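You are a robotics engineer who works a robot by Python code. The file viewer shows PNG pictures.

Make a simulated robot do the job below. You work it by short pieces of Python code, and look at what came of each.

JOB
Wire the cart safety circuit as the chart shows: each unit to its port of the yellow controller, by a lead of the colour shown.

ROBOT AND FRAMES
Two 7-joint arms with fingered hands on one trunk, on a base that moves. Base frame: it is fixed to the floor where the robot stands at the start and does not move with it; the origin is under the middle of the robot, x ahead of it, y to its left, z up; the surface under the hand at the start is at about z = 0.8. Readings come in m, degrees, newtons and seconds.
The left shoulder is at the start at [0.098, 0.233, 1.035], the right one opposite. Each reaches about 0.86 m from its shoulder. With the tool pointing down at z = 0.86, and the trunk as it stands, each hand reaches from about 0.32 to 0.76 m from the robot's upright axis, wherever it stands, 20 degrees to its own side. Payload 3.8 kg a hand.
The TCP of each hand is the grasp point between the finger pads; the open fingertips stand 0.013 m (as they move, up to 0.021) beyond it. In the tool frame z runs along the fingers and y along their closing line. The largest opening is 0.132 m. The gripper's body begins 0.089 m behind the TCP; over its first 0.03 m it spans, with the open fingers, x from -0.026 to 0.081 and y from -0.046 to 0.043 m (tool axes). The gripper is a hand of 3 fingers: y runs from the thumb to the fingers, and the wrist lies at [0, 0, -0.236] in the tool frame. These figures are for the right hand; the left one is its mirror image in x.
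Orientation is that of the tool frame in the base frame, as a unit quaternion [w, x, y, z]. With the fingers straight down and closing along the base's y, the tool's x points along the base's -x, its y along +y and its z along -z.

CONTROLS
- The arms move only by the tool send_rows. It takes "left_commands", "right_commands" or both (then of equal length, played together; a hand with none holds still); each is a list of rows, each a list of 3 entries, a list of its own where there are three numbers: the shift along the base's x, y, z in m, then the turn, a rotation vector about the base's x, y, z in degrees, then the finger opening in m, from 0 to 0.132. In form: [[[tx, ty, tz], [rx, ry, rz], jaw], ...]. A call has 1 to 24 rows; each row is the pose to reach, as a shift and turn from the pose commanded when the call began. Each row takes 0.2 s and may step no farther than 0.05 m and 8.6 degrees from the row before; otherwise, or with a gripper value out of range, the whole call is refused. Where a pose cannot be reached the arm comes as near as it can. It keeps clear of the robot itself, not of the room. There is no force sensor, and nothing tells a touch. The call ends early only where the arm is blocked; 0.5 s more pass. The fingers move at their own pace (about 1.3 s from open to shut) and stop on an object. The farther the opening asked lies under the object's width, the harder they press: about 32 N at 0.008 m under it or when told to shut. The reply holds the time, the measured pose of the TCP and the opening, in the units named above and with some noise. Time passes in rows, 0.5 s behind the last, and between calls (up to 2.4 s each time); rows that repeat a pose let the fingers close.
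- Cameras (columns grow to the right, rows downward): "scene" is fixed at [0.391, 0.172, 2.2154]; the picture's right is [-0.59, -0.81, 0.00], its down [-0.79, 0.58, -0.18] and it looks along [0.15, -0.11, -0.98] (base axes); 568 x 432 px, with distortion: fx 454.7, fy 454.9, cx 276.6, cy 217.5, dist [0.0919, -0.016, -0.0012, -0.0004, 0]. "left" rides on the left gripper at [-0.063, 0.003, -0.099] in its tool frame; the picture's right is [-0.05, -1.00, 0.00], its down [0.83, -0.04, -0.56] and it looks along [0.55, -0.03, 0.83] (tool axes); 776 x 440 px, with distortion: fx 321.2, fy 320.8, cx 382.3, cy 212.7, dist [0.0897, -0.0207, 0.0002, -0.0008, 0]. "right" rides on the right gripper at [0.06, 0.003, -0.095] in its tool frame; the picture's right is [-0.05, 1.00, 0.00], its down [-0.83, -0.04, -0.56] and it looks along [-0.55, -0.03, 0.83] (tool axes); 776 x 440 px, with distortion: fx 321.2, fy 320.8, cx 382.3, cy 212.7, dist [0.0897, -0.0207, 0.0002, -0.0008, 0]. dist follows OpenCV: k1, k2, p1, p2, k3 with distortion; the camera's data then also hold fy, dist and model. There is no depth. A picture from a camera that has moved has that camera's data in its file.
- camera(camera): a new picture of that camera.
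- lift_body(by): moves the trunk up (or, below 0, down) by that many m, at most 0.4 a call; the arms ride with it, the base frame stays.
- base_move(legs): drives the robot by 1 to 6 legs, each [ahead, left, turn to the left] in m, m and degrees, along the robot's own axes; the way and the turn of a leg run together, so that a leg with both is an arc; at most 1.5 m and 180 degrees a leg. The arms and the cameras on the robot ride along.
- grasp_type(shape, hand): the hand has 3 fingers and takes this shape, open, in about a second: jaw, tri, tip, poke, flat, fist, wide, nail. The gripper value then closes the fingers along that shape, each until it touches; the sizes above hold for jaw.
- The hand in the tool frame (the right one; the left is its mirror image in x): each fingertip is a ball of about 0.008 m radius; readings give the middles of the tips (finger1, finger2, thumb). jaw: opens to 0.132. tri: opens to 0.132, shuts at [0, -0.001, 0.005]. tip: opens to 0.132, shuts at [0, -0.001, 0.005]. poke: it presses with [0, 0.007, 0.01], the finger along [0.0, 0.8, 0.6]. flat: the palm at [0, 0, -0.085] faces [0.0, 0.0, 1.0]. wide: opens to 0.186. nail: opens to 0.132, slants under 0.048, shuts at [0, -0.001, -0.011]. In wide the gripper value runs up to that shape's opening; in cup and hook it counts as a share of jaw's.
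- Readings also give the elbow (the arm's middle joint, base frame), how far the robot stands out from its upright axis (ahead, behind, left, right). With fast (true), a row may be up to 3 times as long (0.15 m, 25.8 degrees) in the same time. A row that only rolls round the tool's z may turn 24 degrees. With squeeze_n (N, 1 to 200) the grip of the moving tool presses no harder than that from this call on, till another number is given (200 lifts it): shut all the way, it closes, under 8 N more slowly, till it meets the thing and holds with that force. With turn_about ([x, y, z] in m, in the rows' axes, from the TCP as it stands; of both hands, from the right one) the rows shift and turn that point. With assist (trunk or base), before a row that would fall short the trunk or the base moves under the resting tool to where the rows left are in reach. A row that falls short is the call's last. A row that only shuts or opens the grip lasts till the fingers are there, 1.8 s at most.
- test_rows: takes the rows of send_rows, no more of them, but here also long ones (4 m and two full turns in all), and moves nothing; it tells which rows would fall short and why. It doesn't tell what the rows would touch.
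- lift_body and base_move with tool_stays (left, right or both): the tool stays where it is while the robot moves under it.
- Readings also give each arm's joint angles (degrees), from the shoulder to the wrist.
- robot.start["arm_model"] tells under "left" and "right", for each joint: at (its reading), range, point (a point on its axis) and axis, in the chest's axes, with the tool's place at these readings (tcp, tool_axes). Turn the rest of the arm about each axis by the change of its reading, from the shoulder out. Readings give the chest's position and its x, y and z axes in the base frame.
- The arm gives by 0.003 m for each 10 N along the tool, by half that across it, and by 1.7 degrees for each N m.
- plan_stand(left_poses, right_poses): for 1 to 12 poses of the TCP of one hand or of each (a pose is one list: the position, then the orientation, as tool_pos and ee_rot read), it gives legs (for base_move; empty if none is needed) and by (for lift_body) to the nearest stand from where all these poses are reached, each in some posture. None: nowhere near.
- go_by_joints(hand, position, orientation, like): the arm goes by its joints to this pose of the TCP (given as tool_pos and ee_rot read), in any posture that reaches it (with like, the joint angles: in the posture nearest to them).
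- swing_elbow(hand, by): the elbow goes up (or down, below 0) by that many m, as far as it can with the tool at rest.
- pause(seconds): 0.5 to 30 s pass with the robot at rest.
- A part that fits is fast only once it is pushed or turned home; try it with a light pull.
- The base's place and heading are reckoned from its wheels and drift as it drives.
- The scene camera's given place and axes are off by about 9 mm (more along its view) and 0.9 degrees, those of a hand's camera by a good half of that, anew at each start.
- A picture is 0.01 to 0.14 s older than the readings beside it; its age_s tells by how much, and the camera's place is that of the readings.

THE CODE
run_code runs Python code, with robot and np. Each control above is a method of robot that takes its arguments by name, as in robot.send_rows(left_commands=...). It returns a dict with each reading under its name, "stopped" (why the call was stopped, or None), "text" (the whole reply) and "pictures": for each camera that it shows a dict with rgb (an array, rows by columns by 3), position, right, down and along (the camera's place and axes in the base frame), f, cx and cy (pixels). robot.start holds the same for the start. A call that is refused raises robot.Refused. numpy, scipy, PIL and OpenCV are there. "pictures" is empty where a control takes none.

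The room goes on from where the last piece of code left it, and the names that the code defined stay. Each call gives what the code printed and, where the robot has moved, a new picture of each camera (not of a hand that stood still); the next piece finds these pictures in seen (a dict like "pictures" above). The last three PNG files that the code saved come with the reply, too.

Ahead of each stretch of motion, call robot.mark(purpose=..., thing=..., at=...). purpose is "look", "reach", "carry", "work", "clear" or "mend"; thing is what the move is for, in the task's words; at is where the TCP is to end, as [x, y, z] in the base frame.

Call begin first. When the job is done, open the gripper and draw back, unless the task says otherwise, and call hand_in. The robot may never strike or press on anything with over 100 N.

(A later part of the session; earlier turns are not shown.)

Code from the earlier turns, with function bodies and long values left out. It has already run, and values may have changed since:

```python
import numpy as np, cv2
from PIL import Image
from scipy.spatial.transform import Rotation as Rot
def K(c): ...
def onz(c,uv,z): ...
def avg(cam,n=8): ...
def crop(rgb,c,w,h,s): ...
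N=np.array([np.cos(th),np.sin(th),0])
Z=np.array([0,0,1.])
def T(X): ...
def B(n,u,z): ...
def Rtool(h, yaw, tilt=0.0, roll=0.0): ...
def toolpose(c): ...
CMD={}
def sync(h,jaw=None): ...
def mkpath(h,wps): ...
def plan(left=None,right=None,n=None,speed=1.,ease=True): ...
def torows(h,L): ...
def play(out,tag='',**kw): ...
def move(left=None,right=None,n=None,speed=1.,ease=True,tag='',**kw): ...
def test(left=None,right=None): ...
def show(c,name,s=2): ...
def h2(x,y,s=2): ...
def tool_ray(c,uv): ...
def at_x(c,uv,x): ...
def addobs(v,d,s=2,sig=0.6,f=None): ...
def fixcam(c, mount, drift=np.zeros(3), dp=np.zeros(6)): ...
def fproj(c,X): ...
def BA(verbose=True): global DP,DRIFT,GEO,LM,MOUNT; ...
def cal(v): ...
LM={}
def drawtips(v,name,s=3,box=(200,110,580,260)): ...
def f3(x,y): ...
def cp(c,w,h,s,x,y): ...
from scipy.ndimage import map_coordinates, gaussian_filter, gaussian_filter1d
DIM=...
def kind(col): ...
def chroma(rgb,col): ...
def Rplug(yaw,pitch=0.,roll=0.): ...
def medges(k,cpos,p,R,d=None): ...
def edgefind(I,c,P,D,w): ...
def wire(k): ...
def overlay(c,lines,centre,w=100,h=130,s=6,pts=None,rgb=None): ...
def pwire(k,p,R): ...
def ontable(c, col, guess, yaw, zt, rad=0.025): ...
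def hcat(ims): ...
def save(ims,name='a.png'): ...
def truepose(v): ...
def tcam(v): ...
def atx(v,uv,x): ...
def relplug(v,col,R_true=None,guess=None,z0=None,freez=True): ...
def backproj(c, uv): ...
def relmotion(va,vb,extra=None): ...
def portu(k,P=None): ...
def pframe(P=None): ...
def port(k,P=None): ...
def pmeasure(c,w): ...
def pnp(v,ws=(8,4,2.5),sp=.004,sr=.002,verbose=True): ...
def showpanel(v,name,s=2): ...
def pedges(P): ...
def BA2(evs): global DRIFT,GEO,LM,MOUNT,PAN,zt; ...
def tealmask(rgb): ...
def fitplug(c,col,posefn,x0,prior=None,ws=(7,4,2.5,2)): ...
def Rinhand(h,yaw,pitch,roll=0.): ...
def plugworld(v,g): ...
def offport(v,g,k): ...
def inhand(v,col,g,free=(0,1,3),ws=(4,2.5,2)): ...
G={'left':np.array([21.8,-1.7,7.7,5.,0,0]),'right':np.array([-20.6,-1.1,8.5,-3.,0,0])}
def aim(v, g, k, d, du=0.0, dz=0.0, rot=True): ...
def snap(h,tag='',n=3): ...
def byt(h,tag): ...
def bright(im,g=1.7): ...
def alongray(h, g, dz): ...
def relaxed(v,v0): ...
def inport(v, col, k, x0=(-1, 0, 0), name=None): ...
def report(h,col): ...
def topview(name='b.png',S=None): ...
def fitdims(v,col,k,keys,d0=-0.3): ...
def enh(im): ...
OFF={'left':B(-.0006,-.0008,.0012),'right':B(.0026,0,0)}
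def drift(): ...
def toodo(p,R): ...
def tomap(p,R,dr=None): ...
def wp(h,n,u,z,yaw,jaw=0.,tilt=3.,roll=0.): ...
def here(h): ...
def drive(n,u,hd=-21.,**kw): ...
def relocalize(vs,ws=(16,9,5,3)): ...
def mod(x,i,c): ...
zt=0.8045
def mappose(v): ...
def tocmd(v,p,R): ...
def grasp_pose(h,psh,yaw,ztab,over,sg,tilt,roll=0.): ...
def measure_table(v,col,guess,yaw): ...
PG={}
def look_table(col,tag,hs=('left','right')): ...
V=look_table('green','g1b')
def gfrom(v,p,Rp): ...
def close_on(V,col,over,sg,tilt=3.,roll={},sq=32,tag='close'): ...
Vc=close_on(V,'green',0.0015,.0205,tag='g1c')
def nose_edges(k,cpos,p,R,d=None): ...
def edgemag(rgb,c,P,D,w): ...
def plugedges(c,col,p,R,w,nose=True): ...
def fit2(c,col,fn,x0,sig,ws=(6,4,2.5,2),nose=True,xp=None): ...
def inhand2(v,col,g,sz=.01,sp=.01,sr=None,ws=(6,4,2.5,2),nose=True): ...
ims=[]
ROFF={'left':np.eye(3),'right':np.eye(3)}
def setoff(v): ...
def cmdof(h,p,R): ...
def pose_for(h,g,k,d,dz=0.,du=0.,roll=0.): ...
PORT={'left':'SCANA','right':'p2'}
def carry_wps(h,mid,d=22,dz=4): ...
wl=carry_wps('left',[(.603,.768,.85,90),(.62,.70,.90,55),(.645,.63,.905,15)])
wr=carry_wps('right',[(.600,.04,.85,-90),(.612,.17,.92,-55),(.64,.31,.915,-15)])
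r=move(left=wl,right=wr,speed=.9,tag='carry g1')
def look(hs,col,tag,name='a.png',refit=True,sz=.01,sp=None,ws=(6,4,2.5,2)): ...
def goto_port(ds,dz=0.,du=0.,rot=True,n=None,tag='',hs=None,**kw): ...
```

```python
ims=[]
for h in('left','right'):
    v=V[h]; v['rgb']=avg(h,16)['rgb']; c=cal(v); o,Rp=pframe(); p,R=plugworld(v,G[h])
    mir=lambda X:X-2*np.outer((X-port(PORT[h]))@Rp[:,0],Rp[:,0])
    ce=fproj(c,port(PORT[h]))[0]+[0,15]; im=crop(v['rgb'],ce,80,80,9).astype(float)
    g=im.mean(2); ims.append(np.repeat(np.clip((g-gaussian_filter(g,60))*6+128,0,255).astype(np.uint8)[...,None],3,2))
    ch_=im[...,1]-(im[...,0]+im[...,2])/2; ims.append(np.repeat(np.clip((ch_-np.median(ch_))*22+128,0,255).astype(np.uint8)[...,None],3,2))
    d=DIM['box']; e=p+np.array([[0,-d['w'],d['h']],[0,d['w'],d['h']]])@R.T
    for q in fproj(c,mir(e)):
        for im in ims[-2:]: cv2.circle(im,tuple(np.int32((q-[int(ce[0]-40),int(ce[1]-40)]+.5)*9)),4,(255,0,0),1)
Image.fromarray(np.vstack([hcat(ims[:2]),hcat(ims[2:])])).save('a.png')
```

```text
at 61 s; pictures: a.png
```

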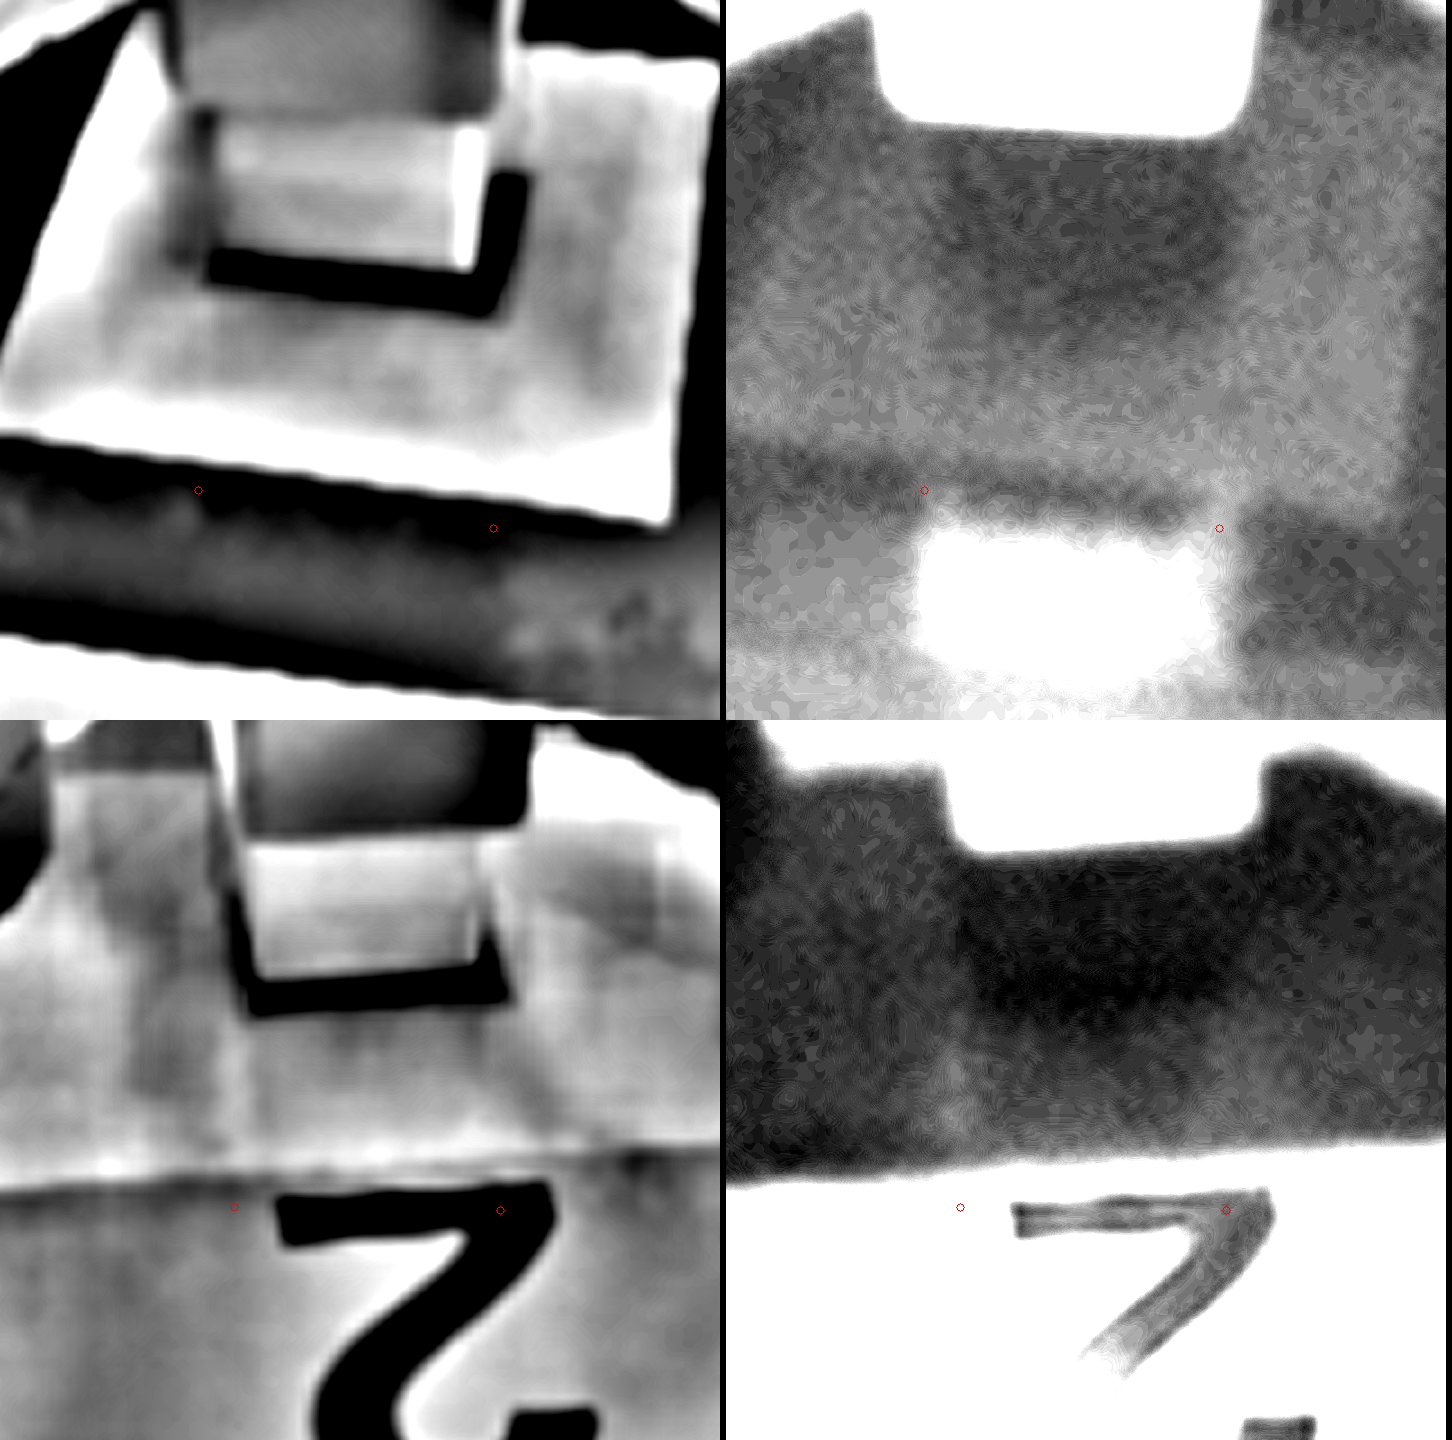

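```python
def alongray(v,g,z):
    o=tcam(v)['position']*1e3; g=g.copy(); d=g[:3]-o; g[:3]+=d/d[2]*(z-g[2]); return g
G['left']=alongray(V['left'],G['left'],6.0); G['left'][4]=6.5
G['right']=alongray(V['right'],np.array([-21.6,-0.2,6.8,-4.1,5.,-5.9]),6.4)
for h,q in(('left',(347,260)),('right',(366.5,974-720))):
    v=V[h]; c=cal(v); ce=fproj(c,port(PORT[h]))[0]+[0,15]; uv=np.array([int(ce[0]-40),int(ce[1]-40)])+(np.array(q)+.5)/9-.5
    p,R=plugworld(v,G[h]); tip=p+R@[.011,0,.004]; X=onz(c,[uv],tip[2])[0]; o,Rp=pframe()
    print(h,offport(v,G[h],PORT[h]).round(1),'model tip',(Rp.T@(tip-port(PORT[h]))*1e3).round(1),'seen tip',(Rp.T@(X-port(PORT[h]))*1e3).round(1))
```

```text
left [-13.3  -0.3   0.5   1.5   0.1  -1.6] model tip [-2.3  0.1  4.5] seen tip [-2.3 -0.4  4.5]
right [-13.3  -0.5  -0.2  -0.1   0.2  -0. ] model tip [-2.3 -0.5  3.9] seen tip [-1.9 -0.5  3.9]
at 61 s; pictures: none, as the robot has not moved
```

```python
G['left'][1]+=0.3; G['left'][3]-=0.7
print(offport(V['left'],G['left'],'SCANA').round(1))
NEU={h:V[h] for h in V}
goto_port([11.5,9,6,2,-3.5],n=6,ease=False,tag='push g1')
look(('left','right'),'green','g1f',refit=False)
```

```text
[-13.3  -0.6   0.6   0.8   0.2  -1.7]
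push g1 left rows 6 cmd [0.7189 0.6106 0.861 ] read [0.7125 0.6112 0.86  ] open 0.0094 q [111.  76. -70.  80. 104. -91. -64.]
push g1 right rows 6 cmd [0.7147 0.344  0.8593] read [0.7087 0.3433 0.8587] open 0.0074 q [121.  32. -68.  67.  92. -92. -32.]
{'left': [[-0.0121, 0.0122, 0.004], [0.0117, 0.0153, 0.0057], [0.0002, -0.0099, 0.0025]], 'right': [[0.0123, 0.0091, 0.0047], [-0.0123, 0.0134, 0.0055], [-0.0004, -0.0107, 0.0026]]}
   left 105 g [21.4  0.9  6.   4.2  6.4  7.6] res 0.12 OFF PORT [-4.2 -0.1  0.6 -0.4 -0.6 -0.6] | free z,pitch [4.3 5. ] [0.7 4.2] | tool-cmd [-7.3  0.2  0.2]
   right 110 g [-21.1   0.2   6.4  -3.6   5.4   0.3] res 0.43 OFF PORT [-1.4  1.   0.7  0.4  0.3  6.1] | free z,pitch [ 3.8 16.9] [0.8 1.3] | tool-cmd [-5.2  0.6  2. ]
at 63 s; pictures: scene, right, left, a.png
```

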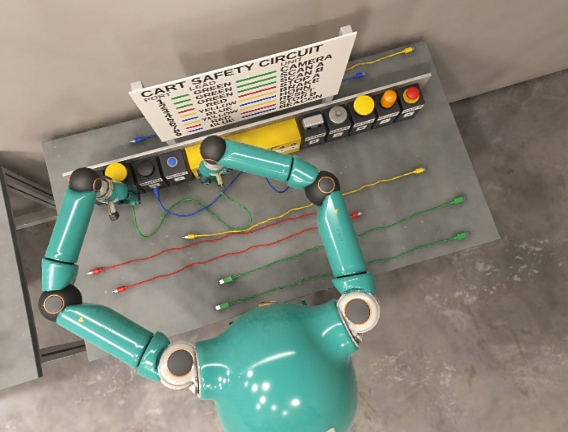

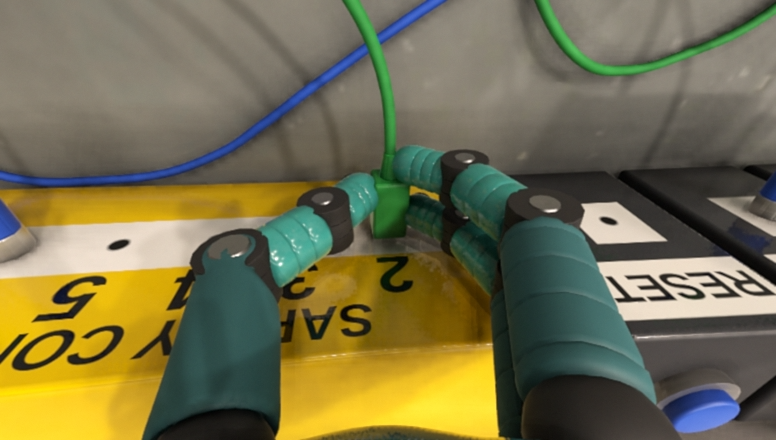

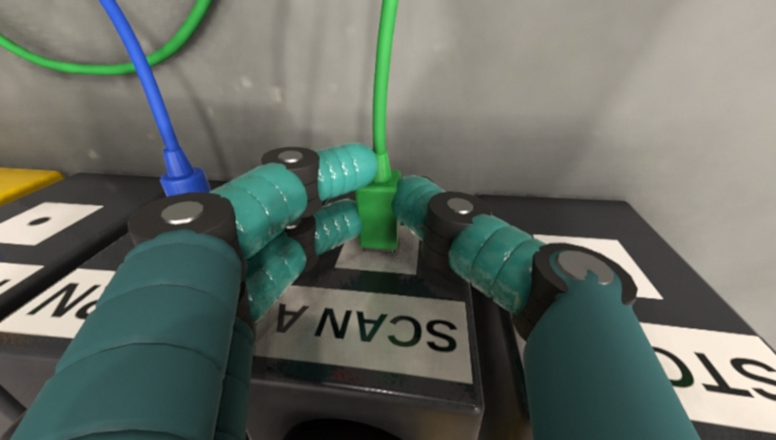

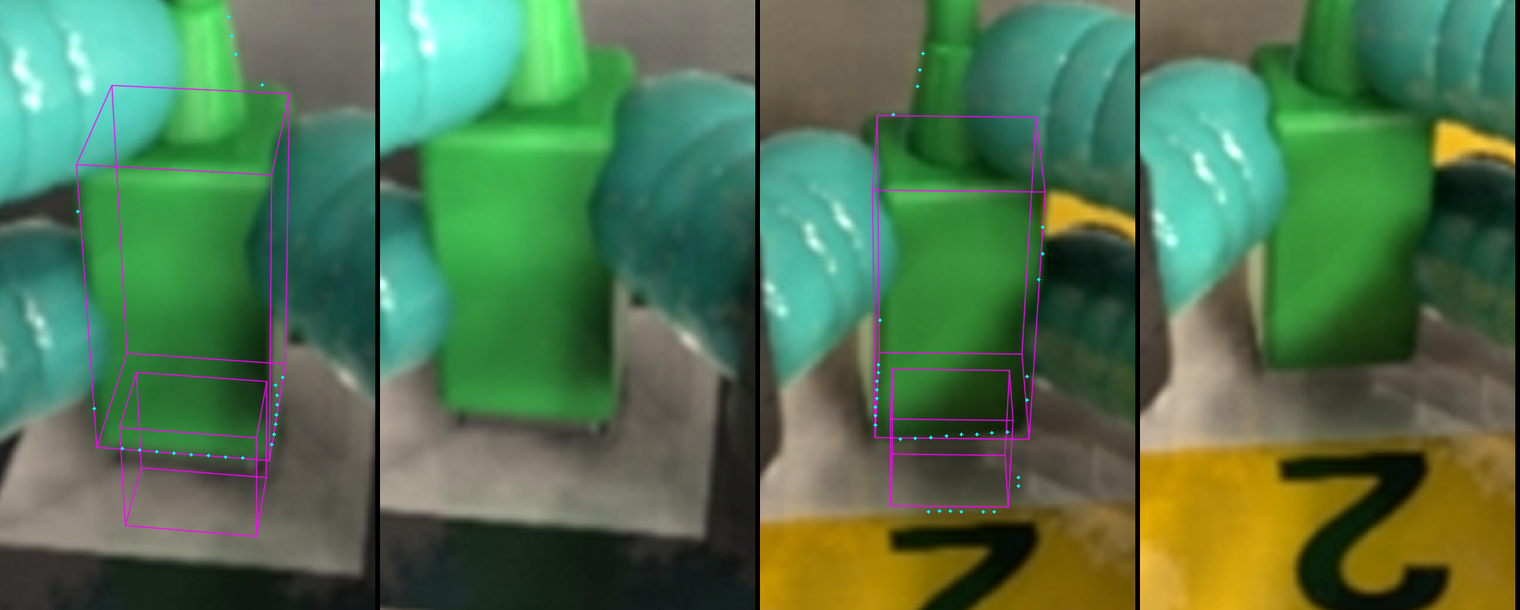

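```python
for h in V: print(h,np.degrees(T(Rot.from_matrix(truepose(V[h])[1]@V[h]['cmd'][1].T).as_rotvec())).round(2),np.degrees(T(Rot.from_matrix(truepose(NEU[h])[1]@NEU[h]['cmd'][1].T).as_rotvec())).round(2))
G['left']=np.array([21.5,0.9,6.3,4.2,3.9,6.3]); G['right']=np.array([-21.1,-0.3,6.8,-4.1,3.8,-5.9])
for h in V: print(h,offport(V[h],G[h],PORT[h]).round(1))
Vr={h:relaxed(V[h],NEU[h]) for h in V}
wl=[(*aim(Vr['left'],G['left'],'SCANA',d,dz=0.2),0.) for d in(2.5,-3.5)]
wr=[(*aim(Vr['right'],G['right'],'p2',d,dz=0.2),0.) for d in(0.,-4.)]
print([T(w[0]-CMD['left'][0])*1e3 for w in wl],[T(w[0]-CMD['right'][0])*1e3 for w in wr])
r=move(left=wl,right=wr,n=5,ease=False,tag='push g1 b')
look(('left','right'),'green','g1g',refit=False,sp=.01)
```

```text
left [-0.09  0.51 -0.09] [ 0.06 -0.01  0.18]
right [-0.    0.55  0.17] [0.15 0.35 0.15]
left [-4.1 -0.1  0.3 -0.8 -3.1 -1.9]
right [-1.3  0.5  0.3  0.1 -1.4 -0.2]
[array([-5.1012, -0.3876, -0.3478]), array([ 0.8977, -0.501 , -0.3478])] [array([-3.444 ,  0.1899,  0.1718]), array([0.5553, 0.1143, 0.1718])]
push g1 b left rows 5 cmd [0.7198 0.6101 0.8607] read [0.7162 0.6106 0.8594] open 0.0094 q [113.  77. -73.  84. 102. -88. -61.]
push g1 b right rows 5 cmd [0.7153 0.3441 0.8595] read [0.7091 0.3434 0.8585] open 0.0074 q [122.  33. -70.  68.  93. -91. -32.]
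   left 104 g [21.3  0.7  6.3  4.3  3.9  7.6] res 0.07 OFF PORT [-1.2  0.   0.2 -0.1 -0.6  1.5] | free z,pitch [4.6 9.6] [0.7 0.9] | tool-cmd [-5.3  0.2 -0.3]
   right 114 g [-20.8  -0.7   6.8  -4.5   3.8  -6.5] res 0.49 OFF PORT [-1.1  0.3  0.4 -0.2 -0.3 -0.9] | free z,pitch [6.4 7.8] [1.  4.1] | tool-cmd [-5.4  0.7  1.6]
at 64 s; pictures: scene, a.png
```

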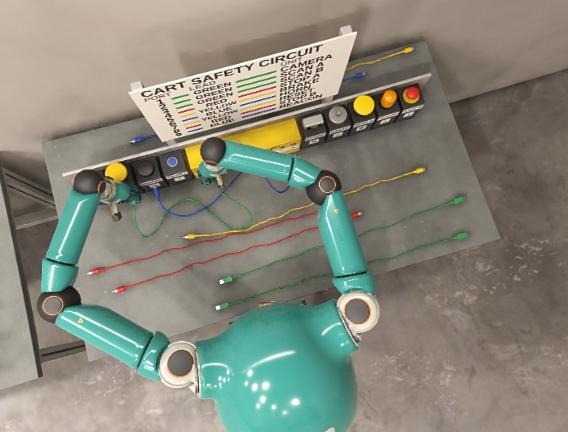

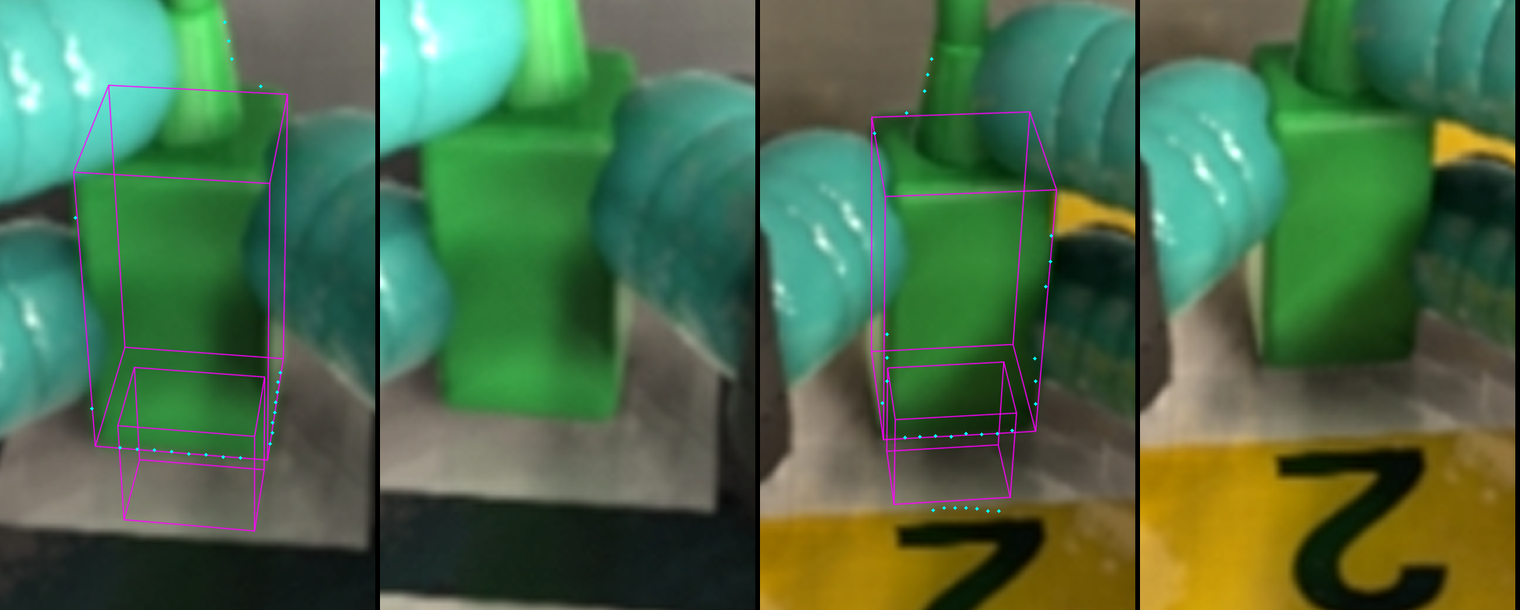

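```python
def pull(hs,col,tag,ex=0.0016):
    f_=pframe()[1][:,0]; W={}
    for h in hs:
        vr2=relaxed(V[h],NEU[h]); W[h]=[(vr2['cmd'][0]-f_*ex,CMD[h][1],0.)]
    move(left=W.get('left'),right=W.get('right'),n=2,tag=tag); look(hs,col,tag,refit=False,sp=.01)
    for h in hs: print('   pull',h,(T(truepose(V[h])[0]-V[h]['cmd'][0]-(truepose(NEU[h])[0]-NEU[h]['cmd'][0]))*1e3).round(1))
pull(('left','right'),'green','g1h')
S1=topview()
```

```text
g1h left rows 2 cmd [0.7138 0.6102 0.8609] read [0.7158 0.6101 0.8592] open 0.0093 q [113.  78. -72.  85. 102. -88. -60.]
g1h right rows 2 cmd [0.7089 0.3449 0.8599] read [0.7088 0.3437 0.8583] open 0.0074 q [122.  34. -70.  70.  92. -91. -31.]
   left 105 g [21.7  0.4  6.3  4.7  3.9  7.8] res 0.08 OFF PORT [-0.8 -0.1  0.2  0.4 -0.2  1.6] | free z,pitch [4.6 9.3] [0.7 0.9] | tool-cmd [ 0.6 -0.3 -0.7]
   right 113 g [-21.2  -0.4   6.8  -3.9   3.8  -5.6] res 0.76 OFF PORT [-1.2  0.9  0.3  0.2 -0.   0. ] | free z,pitch [ 5.9 11.2] [1.1 3.3] | tool-cmd [0.5 0.2 1. ]
   pull left [ 1.5 -0.5 -0.1]
   pull right [ 1.1  0.3 -0.2]
at 65 s; pictures: scene, a.png, b.png
```

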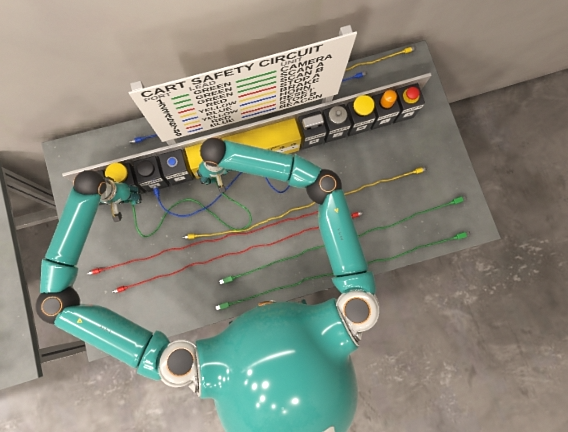

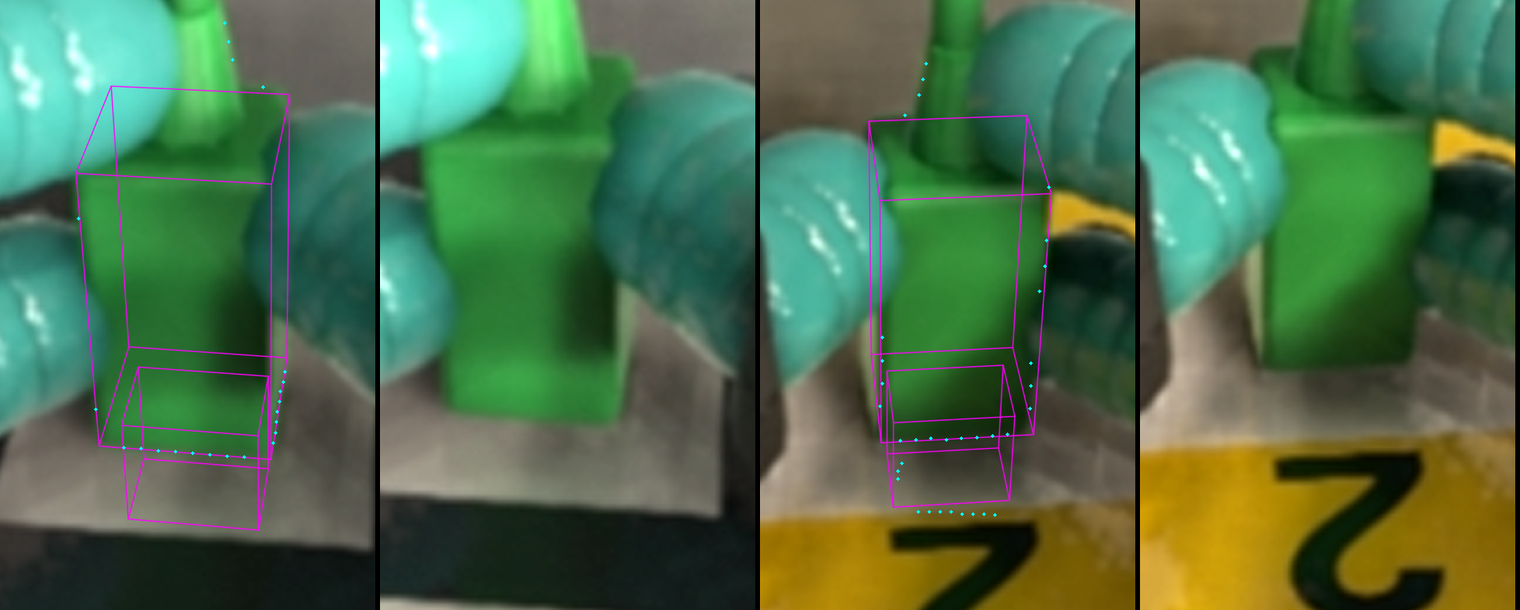

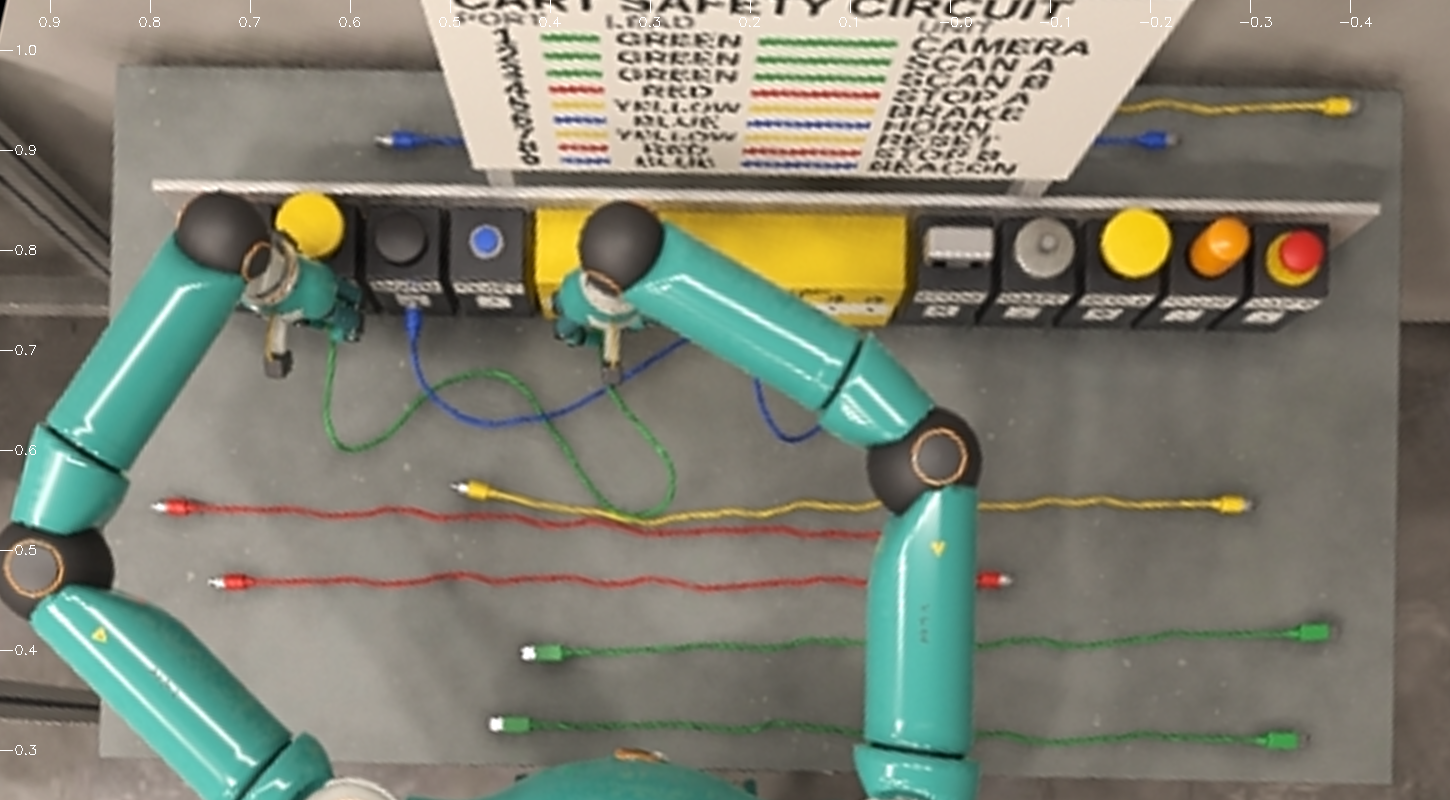

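```python
def wp(h,n,u,z,yaw,jaw=0.,tilt=3.,roll=0.): return (*cmdof(h,B(n,u,z),Rtool(h,yaw,tilt,roll)),jaw)
def release(hs,jaw=0.02,tag='release'):
    W={}
    for h in hs:
        setoff(NEU[h]); c=relaxed(V[h],NEU[h])['cmd']; j=jaw[h] if isinstance(jaw,dict) else jaw; W[h]=[[c[0],CMD[h][1],0.],[c[0],CMD[h][1],j]]
    return play(W,tag)
def lift_wp(h,dz=.04,dn=-.006,jaw=None): return (CMD[h][0]+Z*dz+N*dn,CMD[h][1],CMD[h][2] if jaw is None else jaw)
robot.mark(purpose='clear',thing='green lead',at=B(.70,.345,.90).tolist())
release(('left','right'),0.021)
robot.mark(purpose='reach',thing='both plugs of the front yellow lead',at=LM['yR'].tolist())
wl=[lift_wp('left'),wp('left',.63,.53,.915,40,.03),wp('left',.56,.445,.875,84,.03)]
wr=[lift_wp('right'),wp('right',.62,.05,.94,-45,.03),wp('right',.546,-.25,.875,-90,.03)]
r=move(left=wl,right=wr,tag='to y1')
def look_pre(col,tag,guess):
    global PG
    V={}; ims=[]
    for h,(g,yaw) in guess.items():
        v=snap(h,tag); V[h]=v; v['dp']=np.zeros(6)
        if len(pmeasure(cal(v),6)[0])>15: pnp(v,ws=(7,3,2.5),sp=.0015)
        ps,y,pf,im=measure_table(v,col,g,yaw); v['plug']=(ps,y,pf); PG[h]=(ps,y); ims.append(im)
    save(ims); return V
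V=look_pre('yellow','y1a',{'left':(LM['yL'],85),'right':(LM['yR'],-90)})
```

```text
release left rows 2 cmd [0.7153 0.6096 0.8607] read [0.7151 0.6084 0.8605] open 0.0215 q [113.  77. -72.  85. 102. -88. -61.]
release right rows 2 cmd [0.71   0.3452 0.8597] read [0.7113 0.3444 0.8603] open 0.0222 q [122.  33. -70.  69.  92. -91. -31.]
to y1 left rows 19 cmd [0.561  0.4446 0.8755] read [0.5614 0.4439 0.8746] open 0.0291 q [125.  66. -77. 118. 103. -91.  75.]
to y1 right rows 19 cmd [ 0.5477 -0.2501  0.8738] read [ 0.5447 -0.2492  0.8711] open 0.0285 q [ 98. 114. -72.  92. 104. -85.   3.]
  left on table [564.3 486.2 811.8] 77.7 free [564.3 488.3 808.6  77.8] tool [561.7 443.  874.5]
pnp right y1a 32 med 0.09 dp [0.71 0.12 0.1 ] [ 0.02 -0.05 -0.01]
  right on table [ 545.4 -295.4  811.8] -90.9 free [ 545.3 -297.6  808.5  -91.1] tool [ 546.  -248.7  873.7]
at 70 s; pictures: scene, right, left, a.png
```

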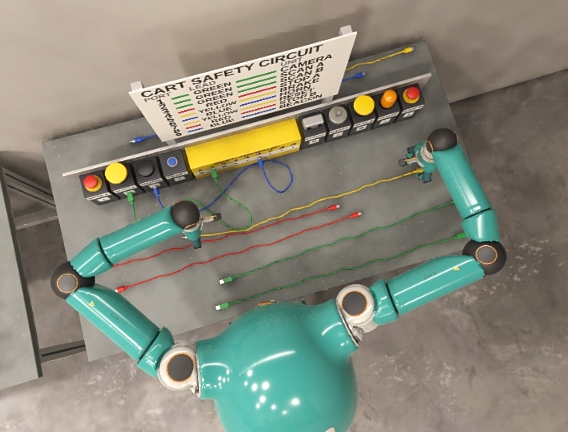

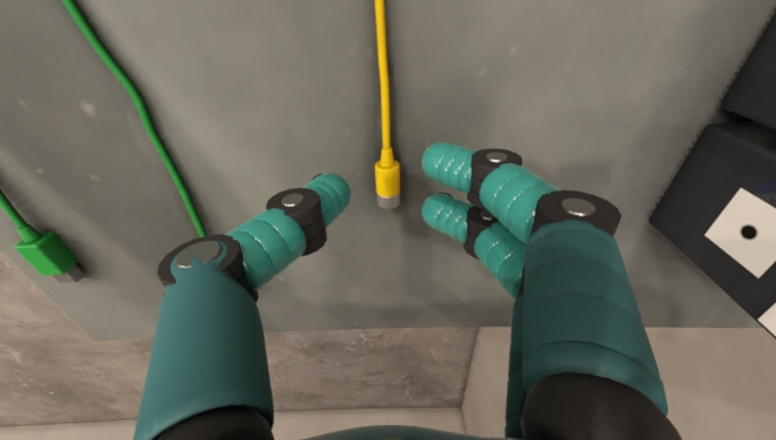

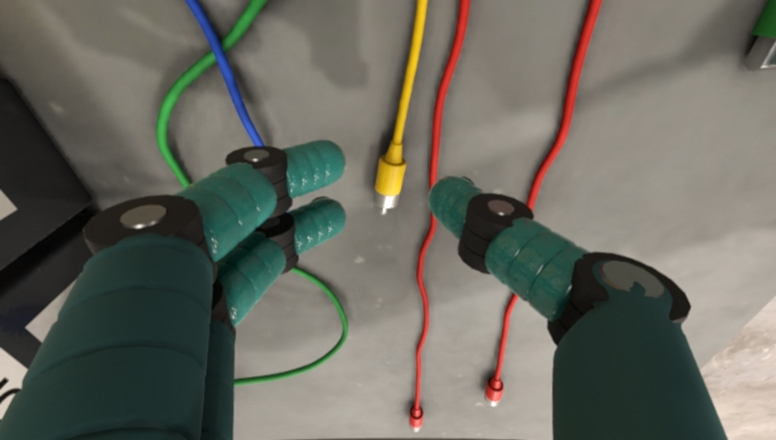

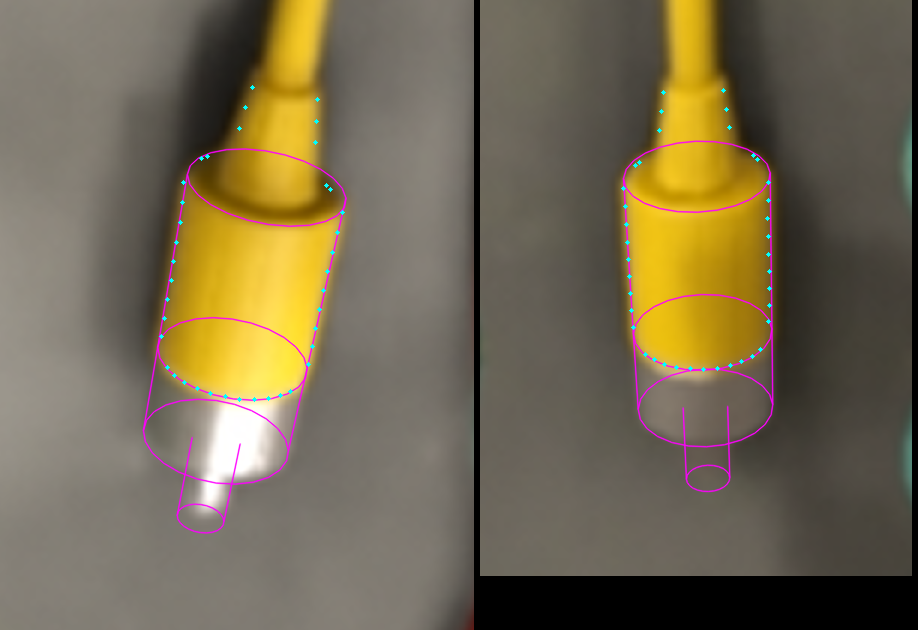

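```python
def down_to(V,sg,tilt=3.,jaw=0.024,side={},h0=.006,roll={},tag='down',over=0.):
    W={}
    for h,v in V.items():
        ps,y,pf=v['plug']; p,R=grasp_pose(h,ps,y,zt,over,sg,tilt,roll.get(h,0.)); p=p+R[:,1]*side.get(h,0.); pc,Rc=tocmd(v,p,R); j=jaw[h] if isinstance(jaw,dict) else jaw
        W[h]=[(pc+Z*.028,Rc,j),(pc+Z*h0,Rc,j)]
    return move(left=W.get('left'),right=W.get('right'),speed=.7,tag=tag)
down_to(V,.021,jaw={'left':.021,'right':.024},side={'left':.0015},h0=.004,tag='down y1')
V=look_table('yellow','y1b')
```

```text
down y1 left rows 3 cmd [0.561  0.4666 0.8231] read [0.5608 0.4667 0.8236] open 0.0193 q [118.  68. -79. 122.  96. -87.  68.]
down y1 right rows 3 cmd [ 0.548  -0.2755  0.8221] read [ 0.5461 -0.2786  0.823 ] open 0.0247 q [ 93. 112. -76.  88. 105. -78.  -1.]
  left on table [564.2 487.7 811.8] 78.0 free [564.3 488.3 810.9  78. ] tool [561.9 465.9 823.9]
  right on table [ 544.7 -296.5  811.8] -90.9 free [ 544.5 -298.1  809.6  -91. ] tool [ 545.9 -276.5  823.5]
at 71 s; pictures: scene, right, left, a.png
```

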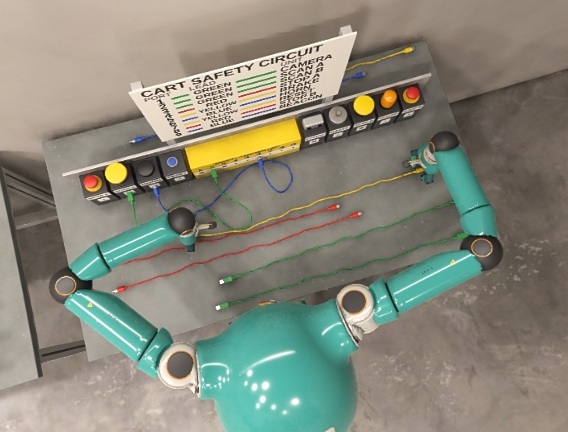

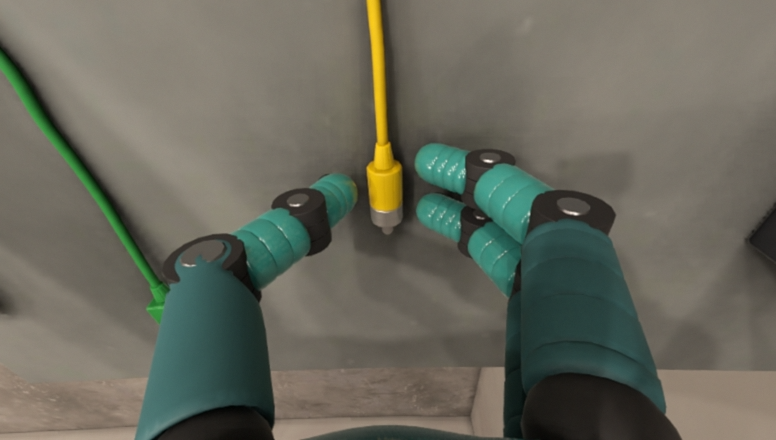

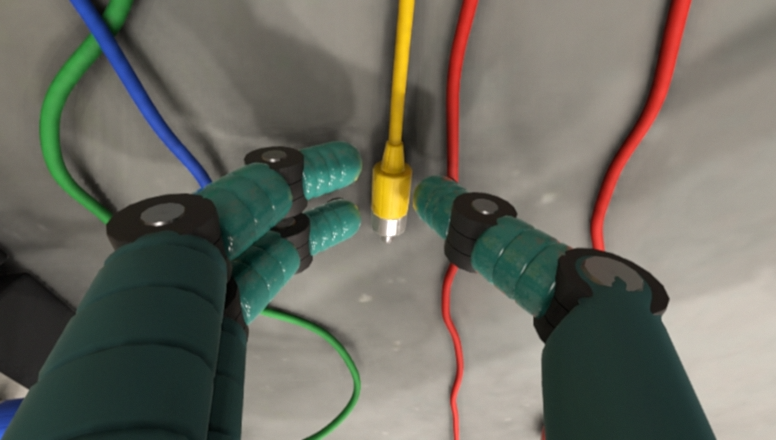

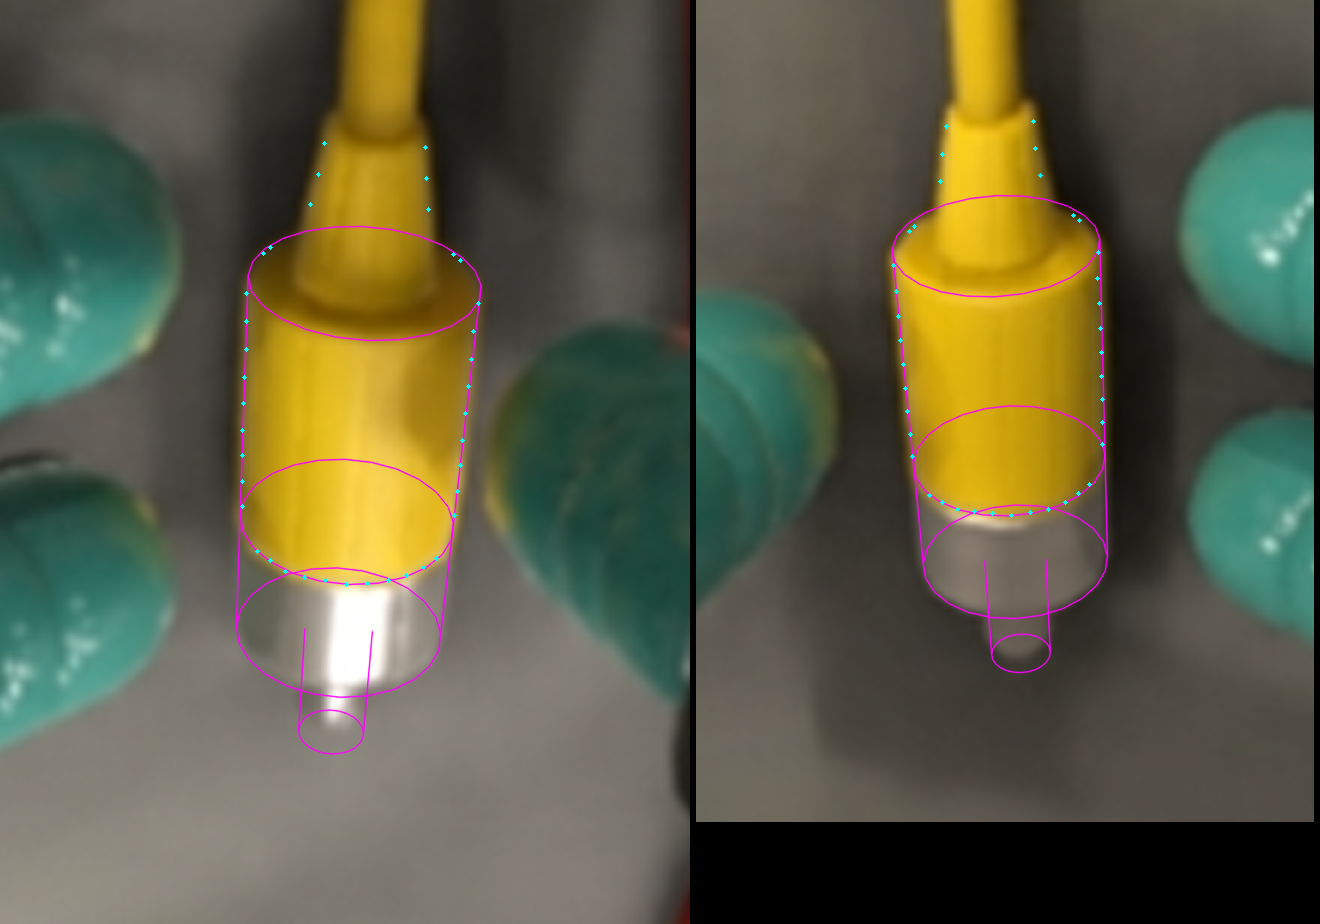

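```python
def close_on(V,col,over,sg,tilt=3.,roll={},side={},sq=32,tag='close'):
    W={}
    for h,v in V.items():
        ps,y,pf=v['plug']; p,R=grasp_pose(h,ps,y,zt,over[h] if isinstance(over,dict) else over,sg,tilt,roll.get(h,0.)); pc,Rc=tocmd(v,p,R); j=CMD[h][2]; ps_=Rc[:,1]*side.get(h,0.)
        W[h]=[[pc+Z*.003+ps_,Rc,j],[pc+ps_,Rc,j],[pc,Rc,0.],[pc,Rc,0.],[pc,Rc,0.]]; setoff(v)
    r=play(W,tag,squeeze_n=sq); V2={}; ims=[]
    for h in V:
        v=snap(h,tag); V2[h]=v; v['dp']=np.zeros(6)
        if len(pmeasure(cal(v),5)[0])>12: pnp(v,ws=(6,3,2.5),sp=.0015)
        ps,y,pf=V[h]['plug']; g=gfrom(v,ps,Rplug(y)); g1,im,info=inhand2(v,col,g,ws=(8,5,3,2)); g2,_,i2=inhand2(v,col,g1,sz=4,ws=(3,2)); G[h]=g1; ims.append(im)
        print(' ',h,r[h+'_fingertips'],'expected',g.round(1),'fit',g1.round(1),'free z',g2[[0,2]].round(1),i2['sd'][2].round(1),'tool z %.1f'%(mappose(v)[0][2]*1e3),'read z',r[h+'_tool_pos'][2],'tool-cmd',(T(truepose(v)[0]-v['cmd'][0])*1e3).round(1),'before',(T(OFF[h])*1e3).round(1))
    save(ims); return V2
Vc=close_on(V,'yellow',0.003,.021,side={'left':.001},tag='y1c')
```

```text
y1c left rows 5 cmd [0.5594 0.4674 0.8144] read [0.5594 0.4669 0.8135] open 0.0095 q [117.  69. -79. 122.  95. -86.  69.]
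y1c right rows 5 cmd [ 0.5476 -0.2743  0.8138] read [ 0.5473 -0.2747  0.815 ] open 0.0091 q [ 92. 112. -77.  89. 105. -76.  -0.]
  left [[-0.0113, 0.012, 0.0054], [0.0119, 0.0135, 0.005], [-0.0005, -0.0112, 0.0032]] expected [20.5  0.4  3.5 -0.1  3.2 -0.1] fit [19.7 -0.6  3.5  3.7  3.2 -0.1] free z [21.8  6.3] 1.0 tool z 814.2 read z 0.8135 tool-cmd [ 0.3 -0.1 -0.2] before [ 1.  -0.9  0.7]
  right [[0.0123, 0.0109, 0.0039], [-0.0119, 0.0121, 0.0053], [0.0004, -0.0107, 0.0027]] expected [-23.6  -0.1   5.8   0.1   3.   -0.5] fit [-21.8  -0.9   5.8  -4.3   3.   -0.5] free z [-23.8   8.4] 0.9 tool z 816.3 read z 0.815 tool-cmd [-1.3  1.4  2.5] before [-1.  -1.2  1.3]
at 78 s; pictures: scene, right, left, a.png
```

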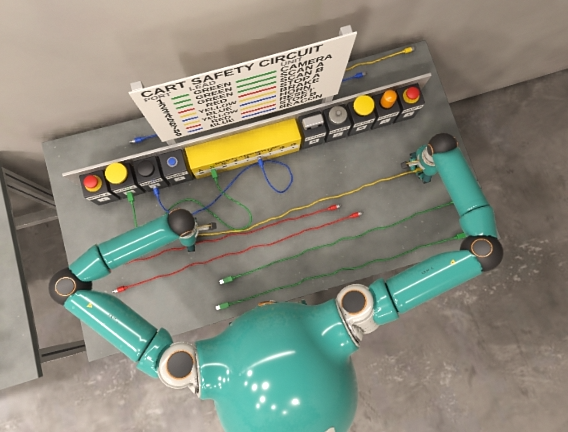

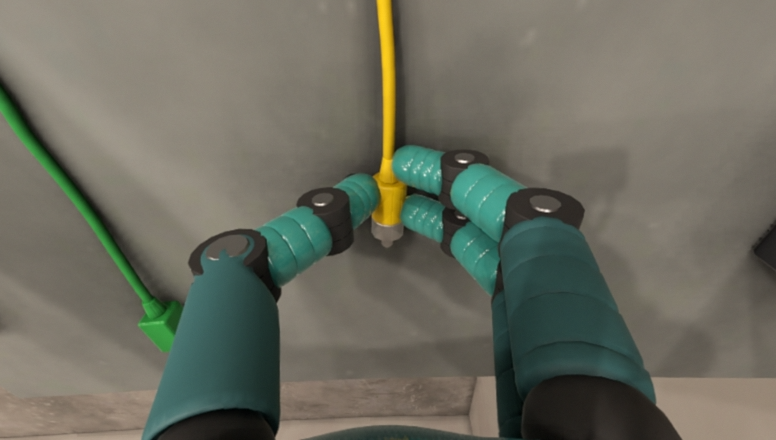

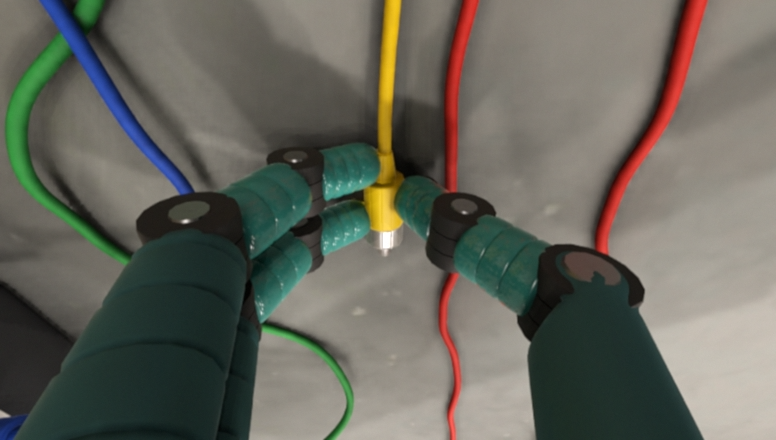

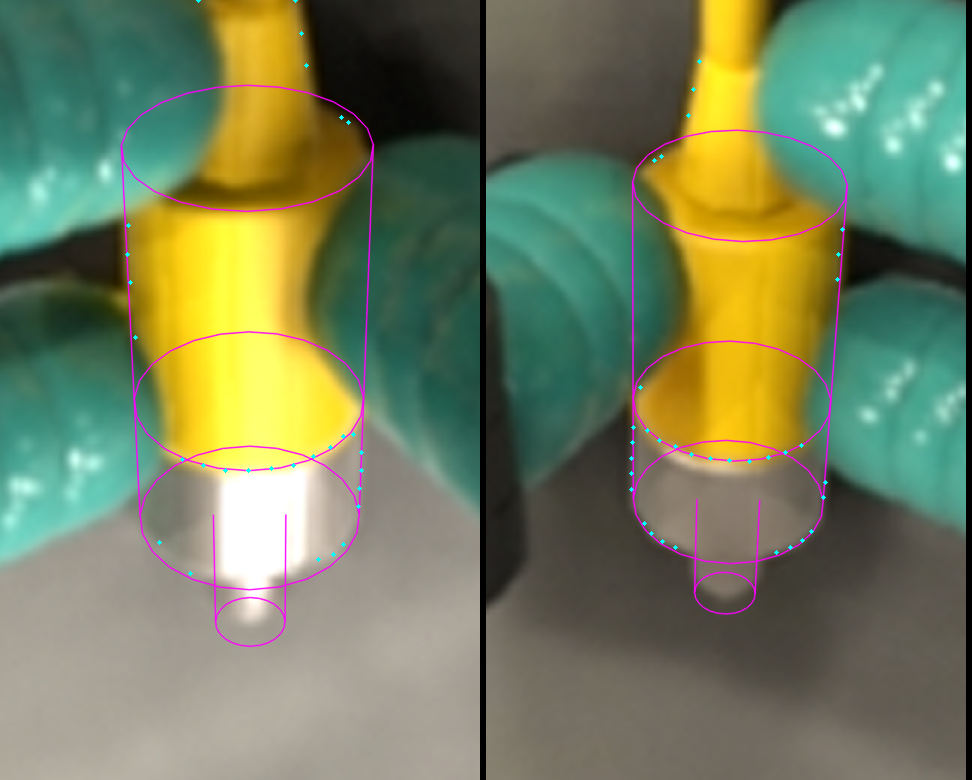

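```python
G['left']=alongray(Vc['left'],G['left'],5.7); G['right']=alongray(Vc['right'],G['right'],6.2); print(G)
PORT={'left':'RESET','right':'p7'}; ROLL={'left':0.,'right':9.}
def aim(v,g,k,d,du=0.,dz=0.,rot=True):
    h=v['hand']; p,R=plugworld(v,g); o,Rp=pframe(); pt,Rt=truepose(v); dr=DRIFT.get(v['stand'],np.zeros(3)); Rd=Rot.from_rotvec([0,0,dr[2]]).as_matrix()
    dR=Rp@Rot.from_euler('x',ROLL[h],degrees=True).as_matrix()@R.T if rot else np.eye(3); tgt=port(k)+Rp@np.array([-d,du,dz])*1e-3
    arm=Rd@Rt@(g[:3]*1e-3); dp=(tgt-dR@arm)-(p-arm); c=v['cmd']
    return c[0]+Rd.T@dp,Rd.T@dR@Rd@c[1]
def carry_wps(h,mid,d=19,dz=3):
    k=PORT[h]; return [wp(h,*m) for m in mid]+[(*pose_for(h,G[h],k,d+10,dz+20,roll=ROLL[h]),0.),(*pose_for(h,G[h],k,d,dz,roll=ROLL[h]),0.)]
wl=carry_wps('left',[(.558,.463,.86,78),(.615,.46,.915,60),(.655,.455,.91,18)])
wr=carry_wps('right',[(.545,-.26,.86,-90),(.625,-.20,.925,-72),(.645,.07,.925,-20)])
robot.mark(purpose='carry',thing='yellow lead to RESET and port 7',at=(port('p7')-N*.02).tolist())
r=move(left=wl,right=wr,speed=.9,tag='carry y1'); print(r['left_fingertips'],r['right_fingertips'])
look(('left','right'),'yellow','y1d')
```

```text
{'left': array([21.4412, -0.7369,  5.7   ,  3.6775,  3.2035, -0.0794]), 'right': array([-22.1414,  -0.9237,   6.2   ,  -4.2909,   3.0406,  -0.4782])}
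carry y1 left rows 17 cmd [0.6923 0.4537 0.8616] read [0.6913 0.4551 0.8598] open 0.0095 q [118.  60. -72.  92.  95. -92. -34.]
carry y1 right rows 17 cmd [0.688  0.1613 0.8612] read [0.6887 0.1616 0.8606] open 0.0095 q [111.  64. -64.  93.  97. -88. -39.]
[[-0.0121, 0.0103, 0.0052], [0.0119, 0.0135, 0.005], [-0.0004, -0.0105, 0.0014]] [[0.0127, 0.009, 0.0034], [-0.0119, 0.0121, 0.0053], [0.0005, -0.0097, 0.0019]]
   left 127 g [20.9 -0.7  5.7  4.1  3.2 -0.1] res 0.22 OFF PORT [-21.6   2.1   1.4   0.9   0.2  -0.2] | free z,pitch [6.6 6.9] [0.7 1.7] | tool-cmd [-1.   1.1 -0.9]
   right 116 g [-22.3  -0.9   6.2  -4.4   3.   -0.5] res 0.27 OFF PORT [-17.    2.7   2.2   0.1   0.    8.7] | free z,pitch [7.9 5.6] [0.8 1.9] | tool-cmd [0.9 1.4 0.5]
at 84 s; pictures: scene, right, left, a.png
```

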